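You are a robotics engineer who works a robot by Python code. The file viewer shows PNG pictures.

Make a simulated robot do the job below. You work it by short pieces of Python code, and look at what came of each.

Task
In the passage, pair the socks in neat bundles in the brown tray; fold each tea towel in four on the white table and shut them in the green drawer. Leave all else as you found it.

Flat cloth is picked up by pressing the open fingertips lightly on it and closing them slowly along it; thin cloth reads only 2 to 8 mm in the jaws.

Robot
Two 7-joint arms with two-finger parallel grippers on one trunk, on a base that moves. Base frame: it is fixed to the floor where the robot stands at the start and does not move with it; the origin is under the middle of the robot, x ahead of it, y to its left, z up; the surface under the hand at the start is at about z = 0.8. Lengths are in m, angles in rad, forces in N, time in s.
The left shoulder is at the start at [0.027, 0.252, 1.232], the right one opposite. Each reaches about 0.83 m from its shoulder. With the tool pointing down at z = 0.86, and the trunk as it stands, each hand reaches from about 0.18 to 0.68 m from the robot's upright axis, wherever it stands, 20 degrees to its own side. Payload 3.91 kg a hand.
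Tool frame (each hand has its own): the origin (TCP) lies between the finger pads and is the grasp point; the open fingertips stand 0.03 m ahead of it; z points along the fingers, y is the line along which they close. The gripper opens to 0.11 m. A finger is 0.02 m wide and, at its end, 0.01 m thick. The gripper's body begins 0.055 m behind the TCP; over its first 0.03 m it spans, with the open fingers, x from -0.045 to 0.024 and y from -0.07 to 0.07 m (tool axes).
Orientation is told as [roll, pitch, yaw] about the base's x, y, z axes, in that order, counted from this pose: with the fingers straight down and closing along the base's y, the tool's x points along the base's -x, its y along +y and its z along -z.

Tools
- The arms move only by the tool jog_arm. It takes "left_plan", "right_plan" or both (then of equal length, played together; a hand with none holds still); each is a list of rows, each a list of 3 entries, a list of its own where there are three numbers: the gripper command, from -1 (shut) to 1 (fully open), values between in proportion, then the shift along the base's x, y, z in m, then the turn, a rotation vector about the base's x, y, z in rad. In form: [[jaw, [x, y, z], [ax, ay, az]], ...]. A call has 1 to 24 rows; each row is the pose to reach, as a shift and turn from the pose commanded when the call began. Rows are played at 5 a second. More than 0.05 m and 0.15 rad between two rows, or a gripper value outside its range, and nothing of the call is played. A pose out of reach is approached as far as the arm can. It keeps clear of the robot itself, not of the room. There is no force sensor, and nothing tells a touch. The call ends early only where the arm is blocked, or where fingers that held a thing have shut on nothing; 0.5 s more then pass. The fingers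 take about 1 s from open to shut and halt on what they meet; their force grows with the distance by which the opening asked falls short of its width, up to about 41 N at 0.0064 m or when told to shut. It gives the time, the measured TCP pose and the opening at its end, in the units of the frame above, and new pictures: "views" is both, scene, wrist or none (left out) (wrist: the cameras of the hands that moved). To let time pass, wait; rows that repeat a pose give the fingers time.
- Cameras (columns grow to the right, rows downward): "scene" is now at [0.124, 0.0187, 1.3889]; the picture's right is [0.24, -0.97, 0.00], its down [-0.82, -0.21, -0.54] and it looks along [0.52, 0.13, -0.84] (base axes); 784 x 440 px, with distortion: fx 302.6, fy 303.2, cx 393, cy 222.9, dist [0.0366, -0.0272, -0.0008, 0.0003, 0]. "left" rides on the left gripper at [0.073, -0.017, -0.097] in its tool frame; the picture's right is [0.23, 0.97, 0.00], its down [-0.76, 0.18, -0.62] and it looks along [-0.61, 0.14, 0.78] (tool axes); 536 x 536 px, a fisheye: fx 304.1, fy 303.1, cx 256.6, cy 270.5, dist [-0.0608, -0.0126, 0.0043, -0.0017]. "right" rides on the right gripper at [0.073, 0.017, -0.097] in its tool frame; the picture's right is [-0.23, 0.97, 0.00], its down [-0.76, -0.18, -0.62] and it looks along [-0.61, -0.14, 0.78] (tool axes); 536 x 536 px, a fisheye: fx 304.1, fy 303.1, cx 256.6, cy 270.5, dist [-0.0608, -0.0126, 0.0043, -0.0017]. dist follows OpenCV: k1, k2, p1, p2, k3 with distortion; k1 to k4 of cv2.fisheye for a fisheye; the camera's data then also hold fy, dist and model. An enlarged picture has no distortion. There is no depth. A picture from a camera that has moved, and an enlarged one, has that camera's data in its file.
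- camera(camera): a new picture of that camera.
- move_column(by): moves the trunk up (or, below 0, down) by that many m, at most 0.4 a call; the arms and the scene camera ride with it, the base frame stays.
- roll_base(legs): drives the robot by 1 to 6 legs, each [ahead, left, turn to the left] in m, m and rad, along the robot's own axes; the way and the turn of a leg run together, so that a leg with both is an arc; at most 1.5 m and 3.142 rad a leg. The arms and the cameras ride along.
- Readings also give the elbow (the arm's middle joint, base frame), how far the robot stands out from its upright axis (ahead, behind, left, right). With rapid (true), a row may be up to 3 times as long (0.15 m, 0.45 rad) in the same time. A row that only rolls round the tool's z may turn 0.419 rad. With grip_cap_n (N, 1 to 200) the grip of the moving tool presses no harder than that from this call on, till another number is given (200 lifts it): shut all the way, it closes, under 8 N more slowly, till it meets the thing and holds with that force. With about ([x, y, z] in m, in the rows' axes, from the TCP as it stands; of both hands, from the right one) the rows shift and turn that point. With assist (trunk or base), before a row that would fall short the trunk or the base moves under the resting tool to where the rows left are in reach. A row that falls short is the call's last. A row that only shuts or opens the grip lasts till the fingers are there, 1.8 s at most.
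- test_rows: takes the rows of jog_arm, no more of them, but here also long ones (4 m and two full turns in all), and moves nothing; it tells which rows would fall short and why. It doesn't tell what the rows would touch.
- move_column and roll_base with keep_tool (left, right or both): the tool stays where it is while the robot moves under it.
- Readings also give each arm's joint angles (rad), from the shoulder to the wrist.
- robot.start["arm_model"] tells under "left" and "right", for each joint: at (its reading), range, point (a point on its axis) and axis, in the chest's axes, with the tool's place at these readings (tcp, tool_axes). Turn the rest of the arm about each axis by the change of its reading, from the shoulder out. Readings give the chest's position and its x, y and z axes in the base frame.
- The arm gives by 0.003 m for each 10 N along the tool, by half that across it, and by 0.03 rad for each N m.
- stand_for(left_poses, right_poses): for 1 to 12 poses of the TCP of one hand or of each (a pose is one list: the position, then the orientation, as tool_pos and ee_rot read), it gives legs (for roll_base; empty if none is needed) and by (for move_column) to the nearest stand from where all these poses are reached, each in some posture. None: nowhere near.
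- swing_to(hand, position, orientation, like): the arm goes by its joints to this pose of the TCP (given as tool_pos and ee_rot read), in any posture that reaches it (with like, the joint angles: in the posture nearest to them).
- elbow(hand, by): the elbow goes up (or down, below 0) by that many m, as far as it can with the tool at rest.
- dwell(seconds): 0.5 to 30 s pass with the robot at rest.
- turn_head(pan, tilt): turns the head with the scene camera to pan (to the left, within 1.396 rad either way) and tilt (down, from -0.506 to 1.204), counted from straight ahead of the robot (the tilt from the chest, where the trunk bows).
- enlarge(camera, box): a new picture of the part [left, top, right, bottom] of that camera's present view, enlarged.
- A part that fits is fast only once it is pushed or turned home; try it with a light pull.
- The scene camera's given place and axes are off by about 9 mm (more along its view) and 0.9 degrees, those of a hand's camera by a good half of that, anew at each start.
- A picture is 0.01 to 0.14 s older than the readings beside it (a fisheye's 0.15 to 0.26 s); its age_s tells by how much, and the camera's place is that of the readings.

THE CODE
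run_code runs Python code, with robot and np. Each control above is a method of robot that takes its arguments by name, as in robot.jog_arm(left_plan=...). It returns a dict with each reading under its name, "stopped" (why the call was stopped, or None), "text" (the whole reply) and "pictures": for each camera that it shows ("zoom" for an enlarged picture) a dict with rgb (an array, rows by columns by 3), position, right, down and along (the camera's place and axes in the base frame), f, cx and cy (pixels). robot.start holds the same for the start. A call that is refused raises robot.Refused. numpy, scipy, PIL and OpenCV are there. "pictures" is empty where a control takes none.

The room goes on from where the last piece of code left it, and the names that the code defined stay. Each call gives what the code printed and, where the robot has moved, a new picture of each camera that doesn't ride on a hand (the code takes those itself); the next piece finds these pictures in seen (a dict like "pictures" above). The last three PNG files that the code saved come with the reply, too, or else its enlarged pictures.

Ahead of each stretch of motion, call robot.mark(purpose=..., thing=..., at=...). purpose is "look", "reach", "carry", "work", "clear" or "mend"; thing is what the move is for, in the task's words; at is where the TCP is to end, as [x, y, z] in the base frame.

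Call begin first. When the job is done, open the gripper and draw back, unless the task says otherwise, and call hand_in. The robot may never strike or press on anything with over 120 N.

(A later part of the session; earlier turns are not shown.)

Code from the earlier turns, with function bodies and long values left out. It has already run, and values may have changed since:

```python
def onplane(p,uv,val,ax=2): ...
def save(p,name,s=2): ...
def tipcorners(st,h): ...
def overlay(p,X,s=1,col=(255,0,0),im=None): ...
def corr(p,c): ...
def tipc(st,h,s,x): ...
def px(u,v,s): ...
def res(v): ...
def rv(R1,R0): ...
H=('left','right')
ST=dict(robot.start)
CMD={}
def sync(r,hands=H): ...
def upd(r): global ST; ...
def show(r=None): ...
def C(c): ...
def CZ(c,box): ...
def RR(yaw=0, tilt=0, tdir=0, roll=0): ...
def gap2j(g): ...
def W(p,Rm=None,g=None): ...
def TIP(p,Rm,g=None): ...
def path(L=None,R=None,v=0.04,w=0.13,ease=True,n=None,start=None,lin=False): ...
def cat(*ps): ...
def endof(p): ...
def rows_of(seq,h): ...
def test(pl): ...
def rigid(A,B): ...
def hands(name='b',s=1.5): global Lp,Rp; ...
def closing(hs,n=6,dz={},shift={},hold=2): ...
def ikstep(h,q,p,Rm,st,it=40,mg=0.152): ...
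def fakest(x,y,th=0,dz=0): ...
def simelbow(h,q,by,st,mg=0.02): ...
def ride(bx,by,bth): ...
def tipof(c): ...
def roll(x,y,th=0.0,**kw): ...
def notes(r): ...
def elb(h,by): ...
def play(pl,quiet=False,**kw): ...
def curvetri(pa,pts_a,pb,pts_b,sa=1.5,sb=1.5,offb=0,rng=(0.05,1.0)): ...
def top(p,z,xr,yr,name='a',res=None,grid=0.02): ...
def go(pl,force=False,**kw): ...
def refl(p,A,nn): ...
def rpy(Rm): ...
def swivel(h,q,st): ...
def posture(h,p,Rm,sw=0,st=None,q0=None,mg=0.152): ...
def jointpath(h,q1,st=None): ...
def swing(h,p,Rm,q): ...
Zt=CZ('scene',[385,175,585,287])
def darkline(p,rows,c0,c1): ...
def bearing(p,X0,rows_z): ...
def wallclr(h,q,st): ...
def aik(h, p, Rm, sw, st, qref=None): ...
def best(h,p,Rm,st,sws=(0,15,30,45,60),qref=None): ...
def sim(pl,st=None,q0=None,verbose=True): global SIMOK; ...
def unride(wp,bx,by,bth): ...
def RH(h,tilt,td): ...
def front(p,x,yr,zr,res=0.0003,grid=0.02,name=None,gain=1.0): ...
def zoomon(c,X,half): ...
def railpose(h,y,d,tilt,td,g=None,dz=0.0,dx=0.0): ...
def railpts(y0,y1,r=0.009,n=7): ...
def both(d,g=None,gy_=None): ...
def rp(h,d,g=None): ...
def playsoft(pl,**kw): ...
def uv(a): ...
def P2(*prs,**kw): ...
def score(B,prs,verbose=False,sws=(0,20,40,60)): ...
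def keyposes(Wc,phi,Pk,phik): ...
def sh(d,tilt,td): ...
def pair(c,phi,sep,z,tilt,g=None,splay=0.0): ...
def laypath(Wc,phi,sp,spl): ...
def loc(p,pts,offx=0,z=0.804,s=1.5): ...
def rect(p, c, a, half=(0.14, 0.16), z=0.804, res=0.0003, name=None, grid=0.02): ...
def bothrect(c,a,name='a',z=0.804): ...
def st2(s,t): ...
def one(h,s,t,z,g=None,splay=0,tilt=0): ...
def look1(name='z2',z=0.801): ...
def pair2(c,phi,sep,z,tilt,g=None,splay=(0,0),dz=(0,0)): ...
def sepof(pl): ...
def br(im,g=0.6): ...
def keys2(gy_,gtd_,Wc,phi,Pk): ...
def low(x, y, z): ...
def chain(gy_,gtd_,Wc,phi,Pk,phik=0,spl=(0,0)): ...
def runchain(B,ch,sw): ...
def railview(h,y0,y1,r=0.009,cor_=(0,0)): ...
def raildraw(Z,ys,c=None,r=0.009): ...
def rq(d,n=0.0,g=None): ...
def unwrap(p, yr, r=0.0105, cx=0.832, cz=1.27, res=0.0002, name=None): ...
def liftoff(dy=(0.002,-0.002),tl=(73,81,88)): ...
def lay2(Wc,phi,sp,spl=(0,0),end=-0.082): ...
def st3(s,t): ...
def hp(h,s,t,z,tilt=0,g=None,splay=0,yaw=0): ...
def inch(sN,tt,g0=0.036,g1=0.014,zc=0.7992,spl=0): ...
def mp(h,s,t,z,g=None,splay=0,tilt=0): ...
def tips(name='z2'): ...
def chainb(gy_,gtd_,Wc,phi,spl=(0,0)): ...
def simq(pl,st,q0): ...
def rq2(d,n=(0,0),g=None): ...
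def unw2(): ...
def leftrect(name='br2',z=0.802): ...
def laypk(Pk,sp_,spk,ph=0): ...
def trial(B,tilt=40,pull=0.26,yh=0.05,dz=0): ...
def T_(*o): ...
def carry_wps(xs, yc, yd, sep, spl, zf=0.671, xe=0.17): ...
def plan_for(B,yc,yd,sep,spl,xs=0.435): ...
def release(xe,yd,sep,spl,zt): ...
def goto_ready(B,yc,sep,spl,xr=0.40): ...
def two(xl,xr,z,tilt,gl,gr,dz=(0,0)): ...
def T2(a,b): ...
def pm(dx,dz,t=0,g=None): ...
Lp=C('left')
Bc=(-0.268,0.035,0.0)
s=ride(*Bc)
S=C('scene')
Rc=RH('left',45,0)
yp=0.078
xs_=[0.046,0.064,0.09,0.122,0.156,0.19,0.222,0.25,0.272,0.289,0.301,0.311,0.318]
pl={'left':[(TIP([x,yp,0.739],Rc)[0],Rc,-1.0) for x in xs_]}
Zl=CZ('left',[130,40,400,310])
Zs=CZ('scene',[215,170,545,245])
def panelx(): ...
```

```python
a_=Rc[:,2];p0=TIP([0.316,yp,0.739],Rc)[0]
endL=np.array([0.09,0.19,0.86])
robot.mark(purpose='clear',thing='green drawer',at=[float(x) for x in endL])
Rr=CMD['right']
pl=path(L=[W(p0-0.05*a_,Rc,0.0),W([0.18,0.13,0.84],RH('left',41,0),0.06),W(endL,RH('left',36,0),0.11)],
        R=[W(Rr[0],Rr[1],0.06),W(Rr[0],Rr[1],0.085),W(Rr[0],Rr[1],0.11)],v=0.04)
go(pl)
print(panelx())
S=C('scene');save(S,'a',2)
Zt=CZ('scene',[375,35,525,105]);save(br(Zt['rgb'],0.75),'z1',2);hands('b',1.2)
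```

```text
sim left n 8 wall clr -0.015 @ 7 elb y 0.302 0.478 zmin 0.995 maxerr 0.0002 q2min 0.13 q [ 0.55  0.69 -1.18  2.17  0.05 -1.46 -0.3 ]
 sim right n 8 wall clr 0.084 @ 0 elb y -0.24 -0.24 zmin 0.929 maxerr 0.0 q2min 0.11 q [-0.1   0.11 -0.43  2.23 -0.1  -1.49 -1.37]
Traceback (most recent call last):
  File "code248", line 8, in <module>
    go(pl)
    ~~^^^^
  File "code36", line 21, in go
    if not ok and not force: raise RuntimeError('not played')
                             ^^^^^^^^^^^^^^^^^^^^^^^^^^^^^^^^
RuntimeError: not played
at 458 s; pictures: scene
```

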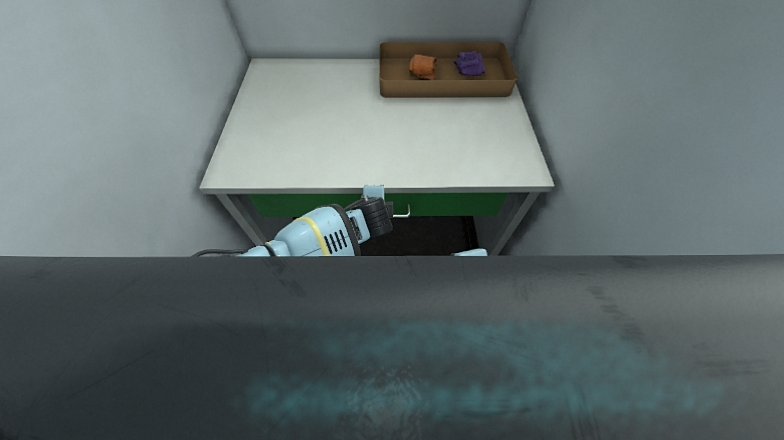

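```python
endL=np.array([0.11,0.078,0.82])
robot.mark(purpose='clear',thing='green drawer',at=[float(x) for x in endL])
pl=path(L=[W(p0-0.05*a_,Rc,0.0),W([0.19,0.078,0.815],RH('left',43,0),0.055),W(endL,RH('left',40,0),0.11)],
        R=[W(Rr[0],Rr[1],0.06),W(Rr[0],Rr[1],0.085),W(Rr[0],Rr[1],0.11)],v=0.04)
q,info=simq(pl,ST,{h:ST[h+'_joint angles'] for h in H});print(info)
if float(info['left'][0].split()[1])>0.04:
    go(pl)
    print(panelx())
    S=C('scene');save(S,'a',2)
    Zt=CZ('scene',[375,35,525,105]);save(br(Zt['rgb'],0.75),'z1',2);hands('b',1.2)
```

```text
{'left': ('clr 0.092', 'elb 0.092', 'err 0.0000', 'q4 1.10-1.84', 'q6 -1.45', 'body 0.32', 'sw', 42), 'right': ('clr 0.084', 'elb 0.084', 'err 0.0000', 'q4 2.23-2.23', 'q6 -1.49', 'body 0.23', 'sw', 0)}
 sim left n 7 wall clr 0.092 @ 6 elb y 0.301 0.371 zmin 0.97 maxerr 0.0 q2min 0.13 q [ 0.57  0.34 -1.28  1.84 -0.15 -1.45 -0.25]
 sim right n 7 wall clr 0.084 @ 0 elb y -0.24 -0.24 zmin 0.929 maxerr 0.0 q2min 0.11 q [-0.1   0.11 -0.43  2.23 -0.1  -1.49 -1.37]
t 459.6 stopped None base [-0.2592, 0.037, -0.005] out [0.44, 0.28, 0.4, 0.34] chest [-0.2741, 0.0357, 1.2612]
  left [0.1121, 0.0778, 0.8188] [0.695, 0.0, -1.571] gap 0.1096 elb [-0.101, 0.373, 0.9729] q [0.593, 0.347, -1.306, 1.841, -0.136, -1.454, -0.23]
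  right [0.0481, -0.0957, 0.8517] [-0.489, 0.0, 1.791] gap 0.1098 elb [-0.306, -0.2411, 0.929] q [-0.103, 0.112, -0.431, 2.224, -0.101, -1.489, -1.367]
   err left [ 0.0021 -0.0002 -0.0012] [ 0.     0.003 -0.   ]
   err right [ 0.0025  0.0003 -0.0012] [0.003 0.002 0.002]
(np.float64(0.7956), np.float64(0.6658))
at 460 s; pictures: scene, a.png, z1.png, b.png
```

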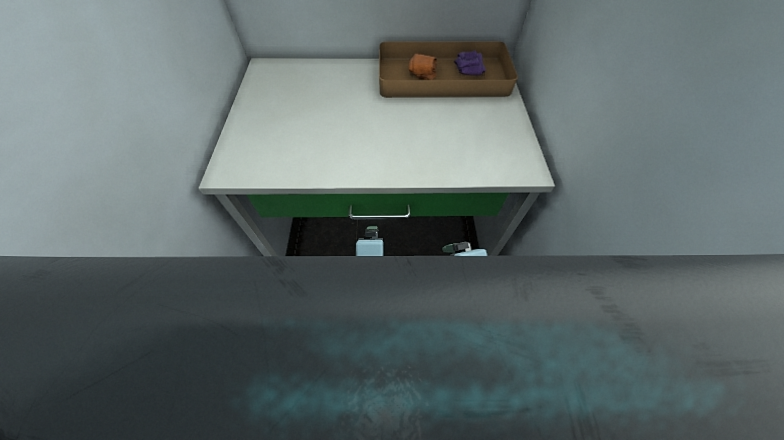

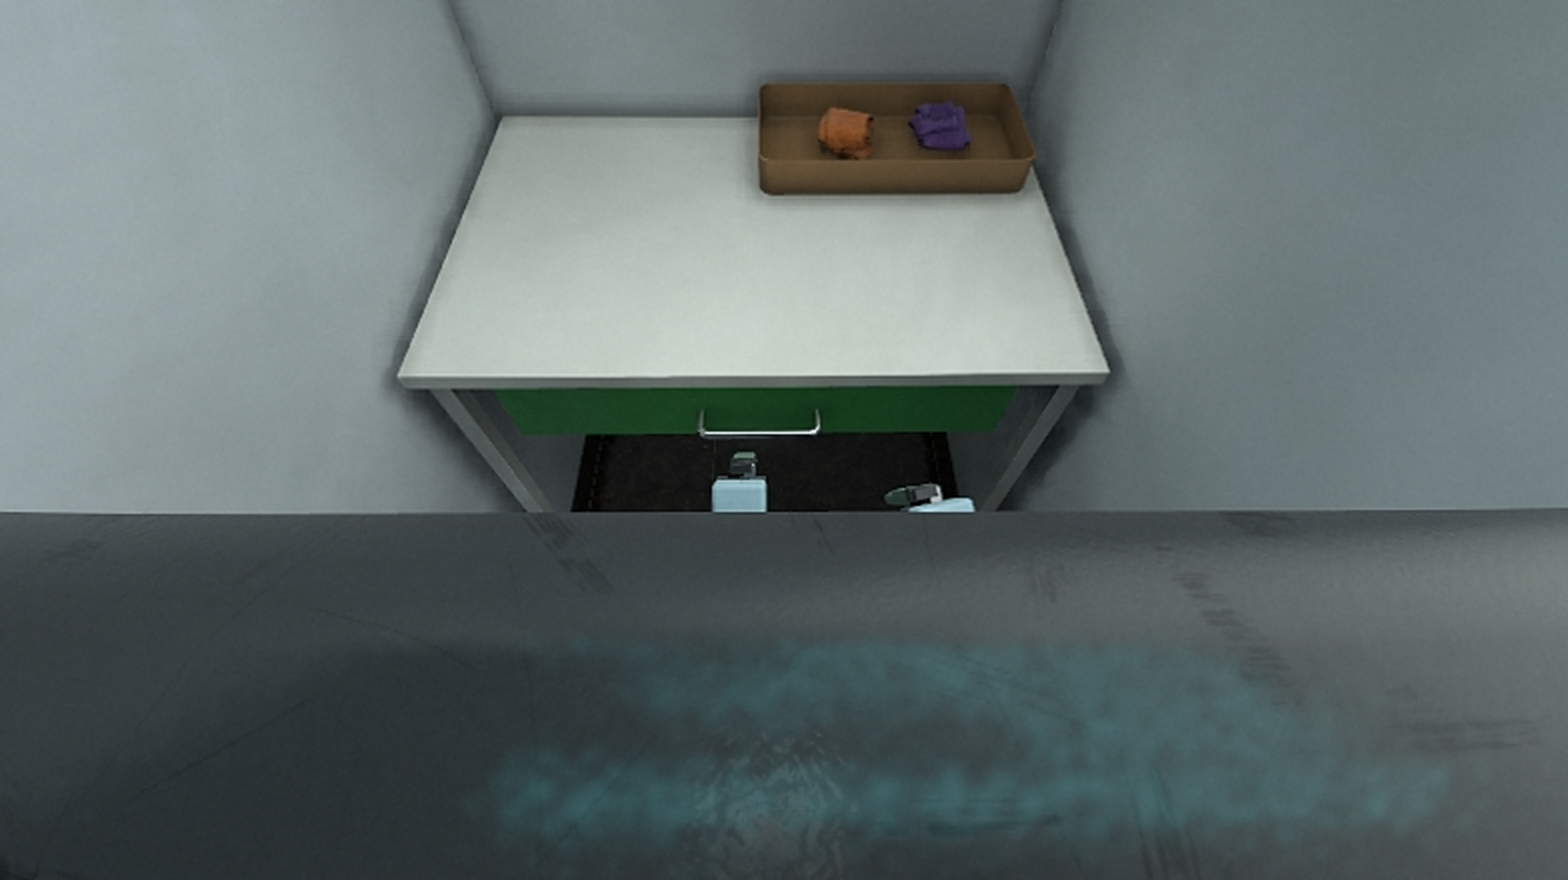

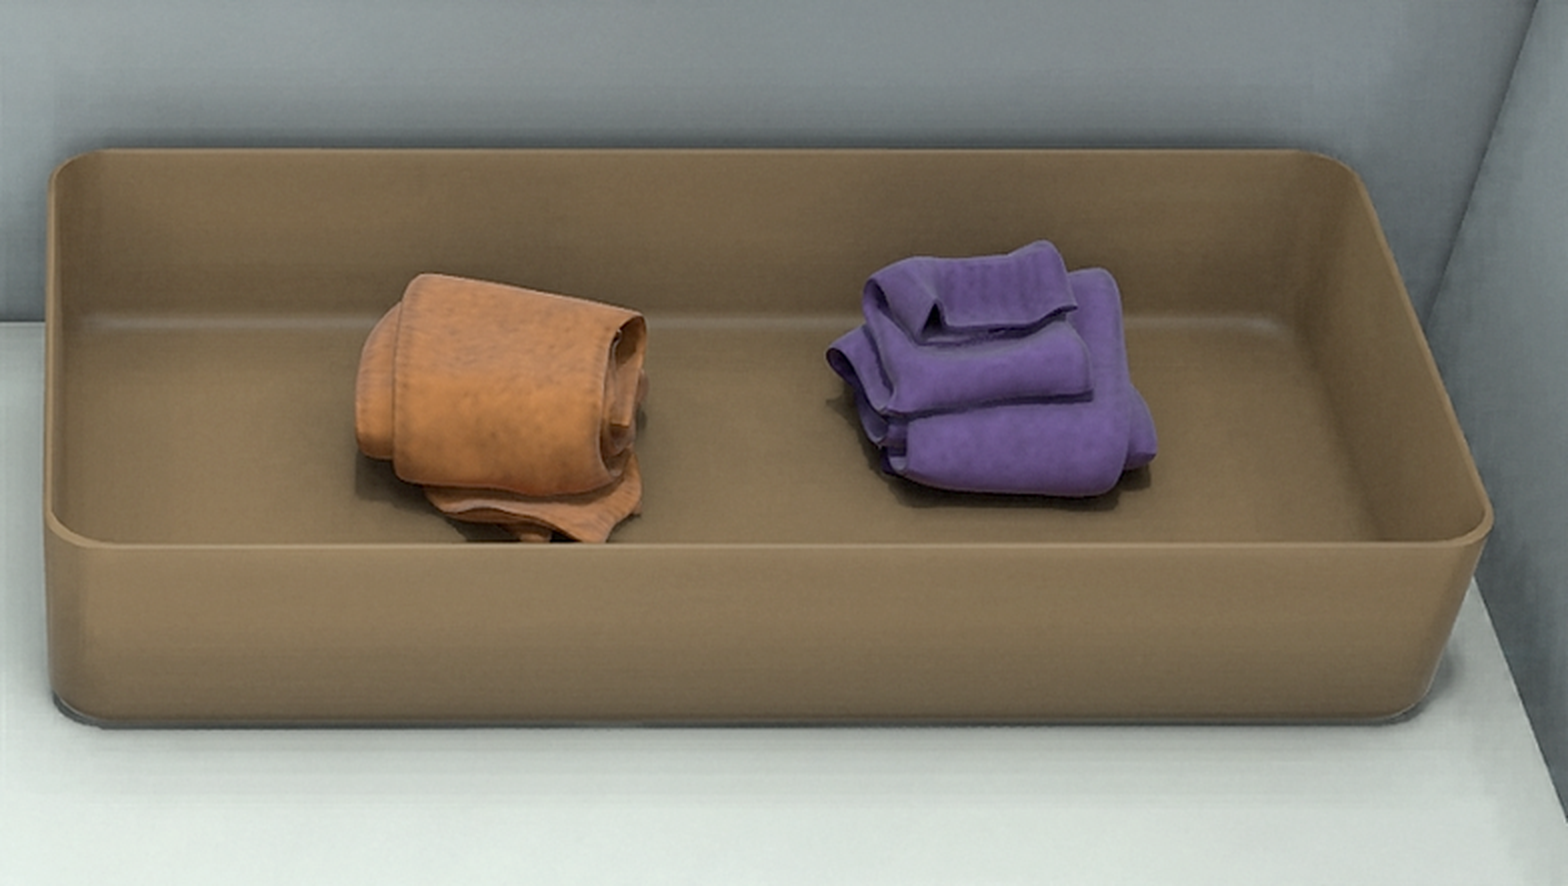

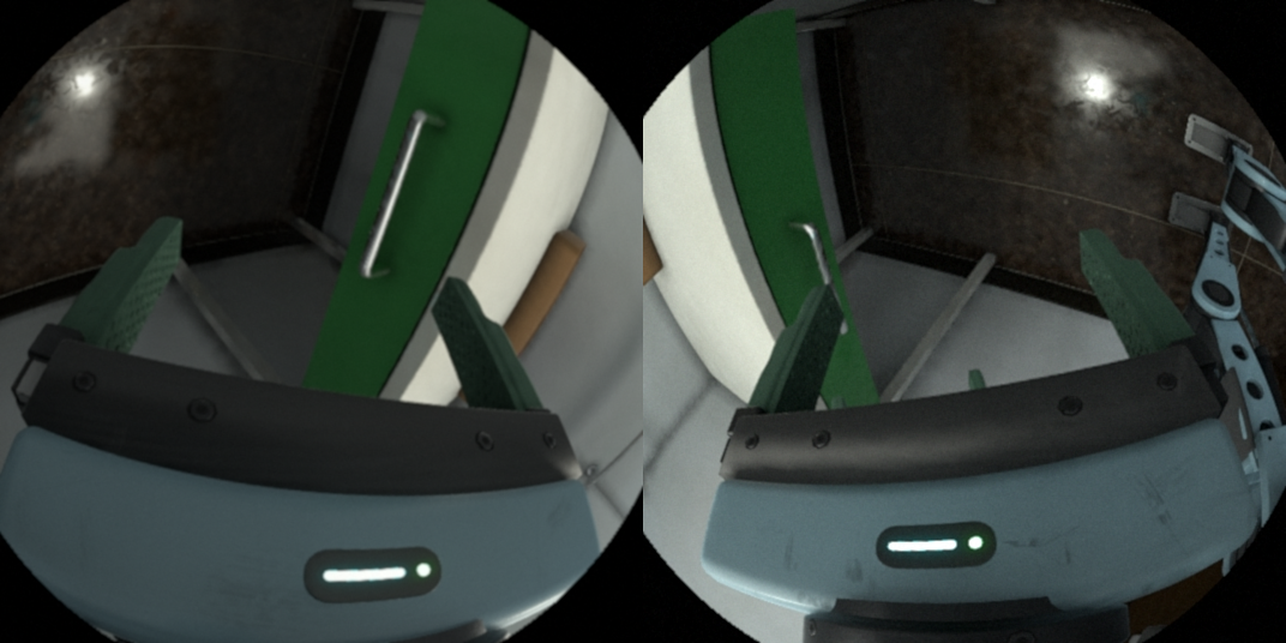

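Request:
hand_in()

```text
Handed in.
```

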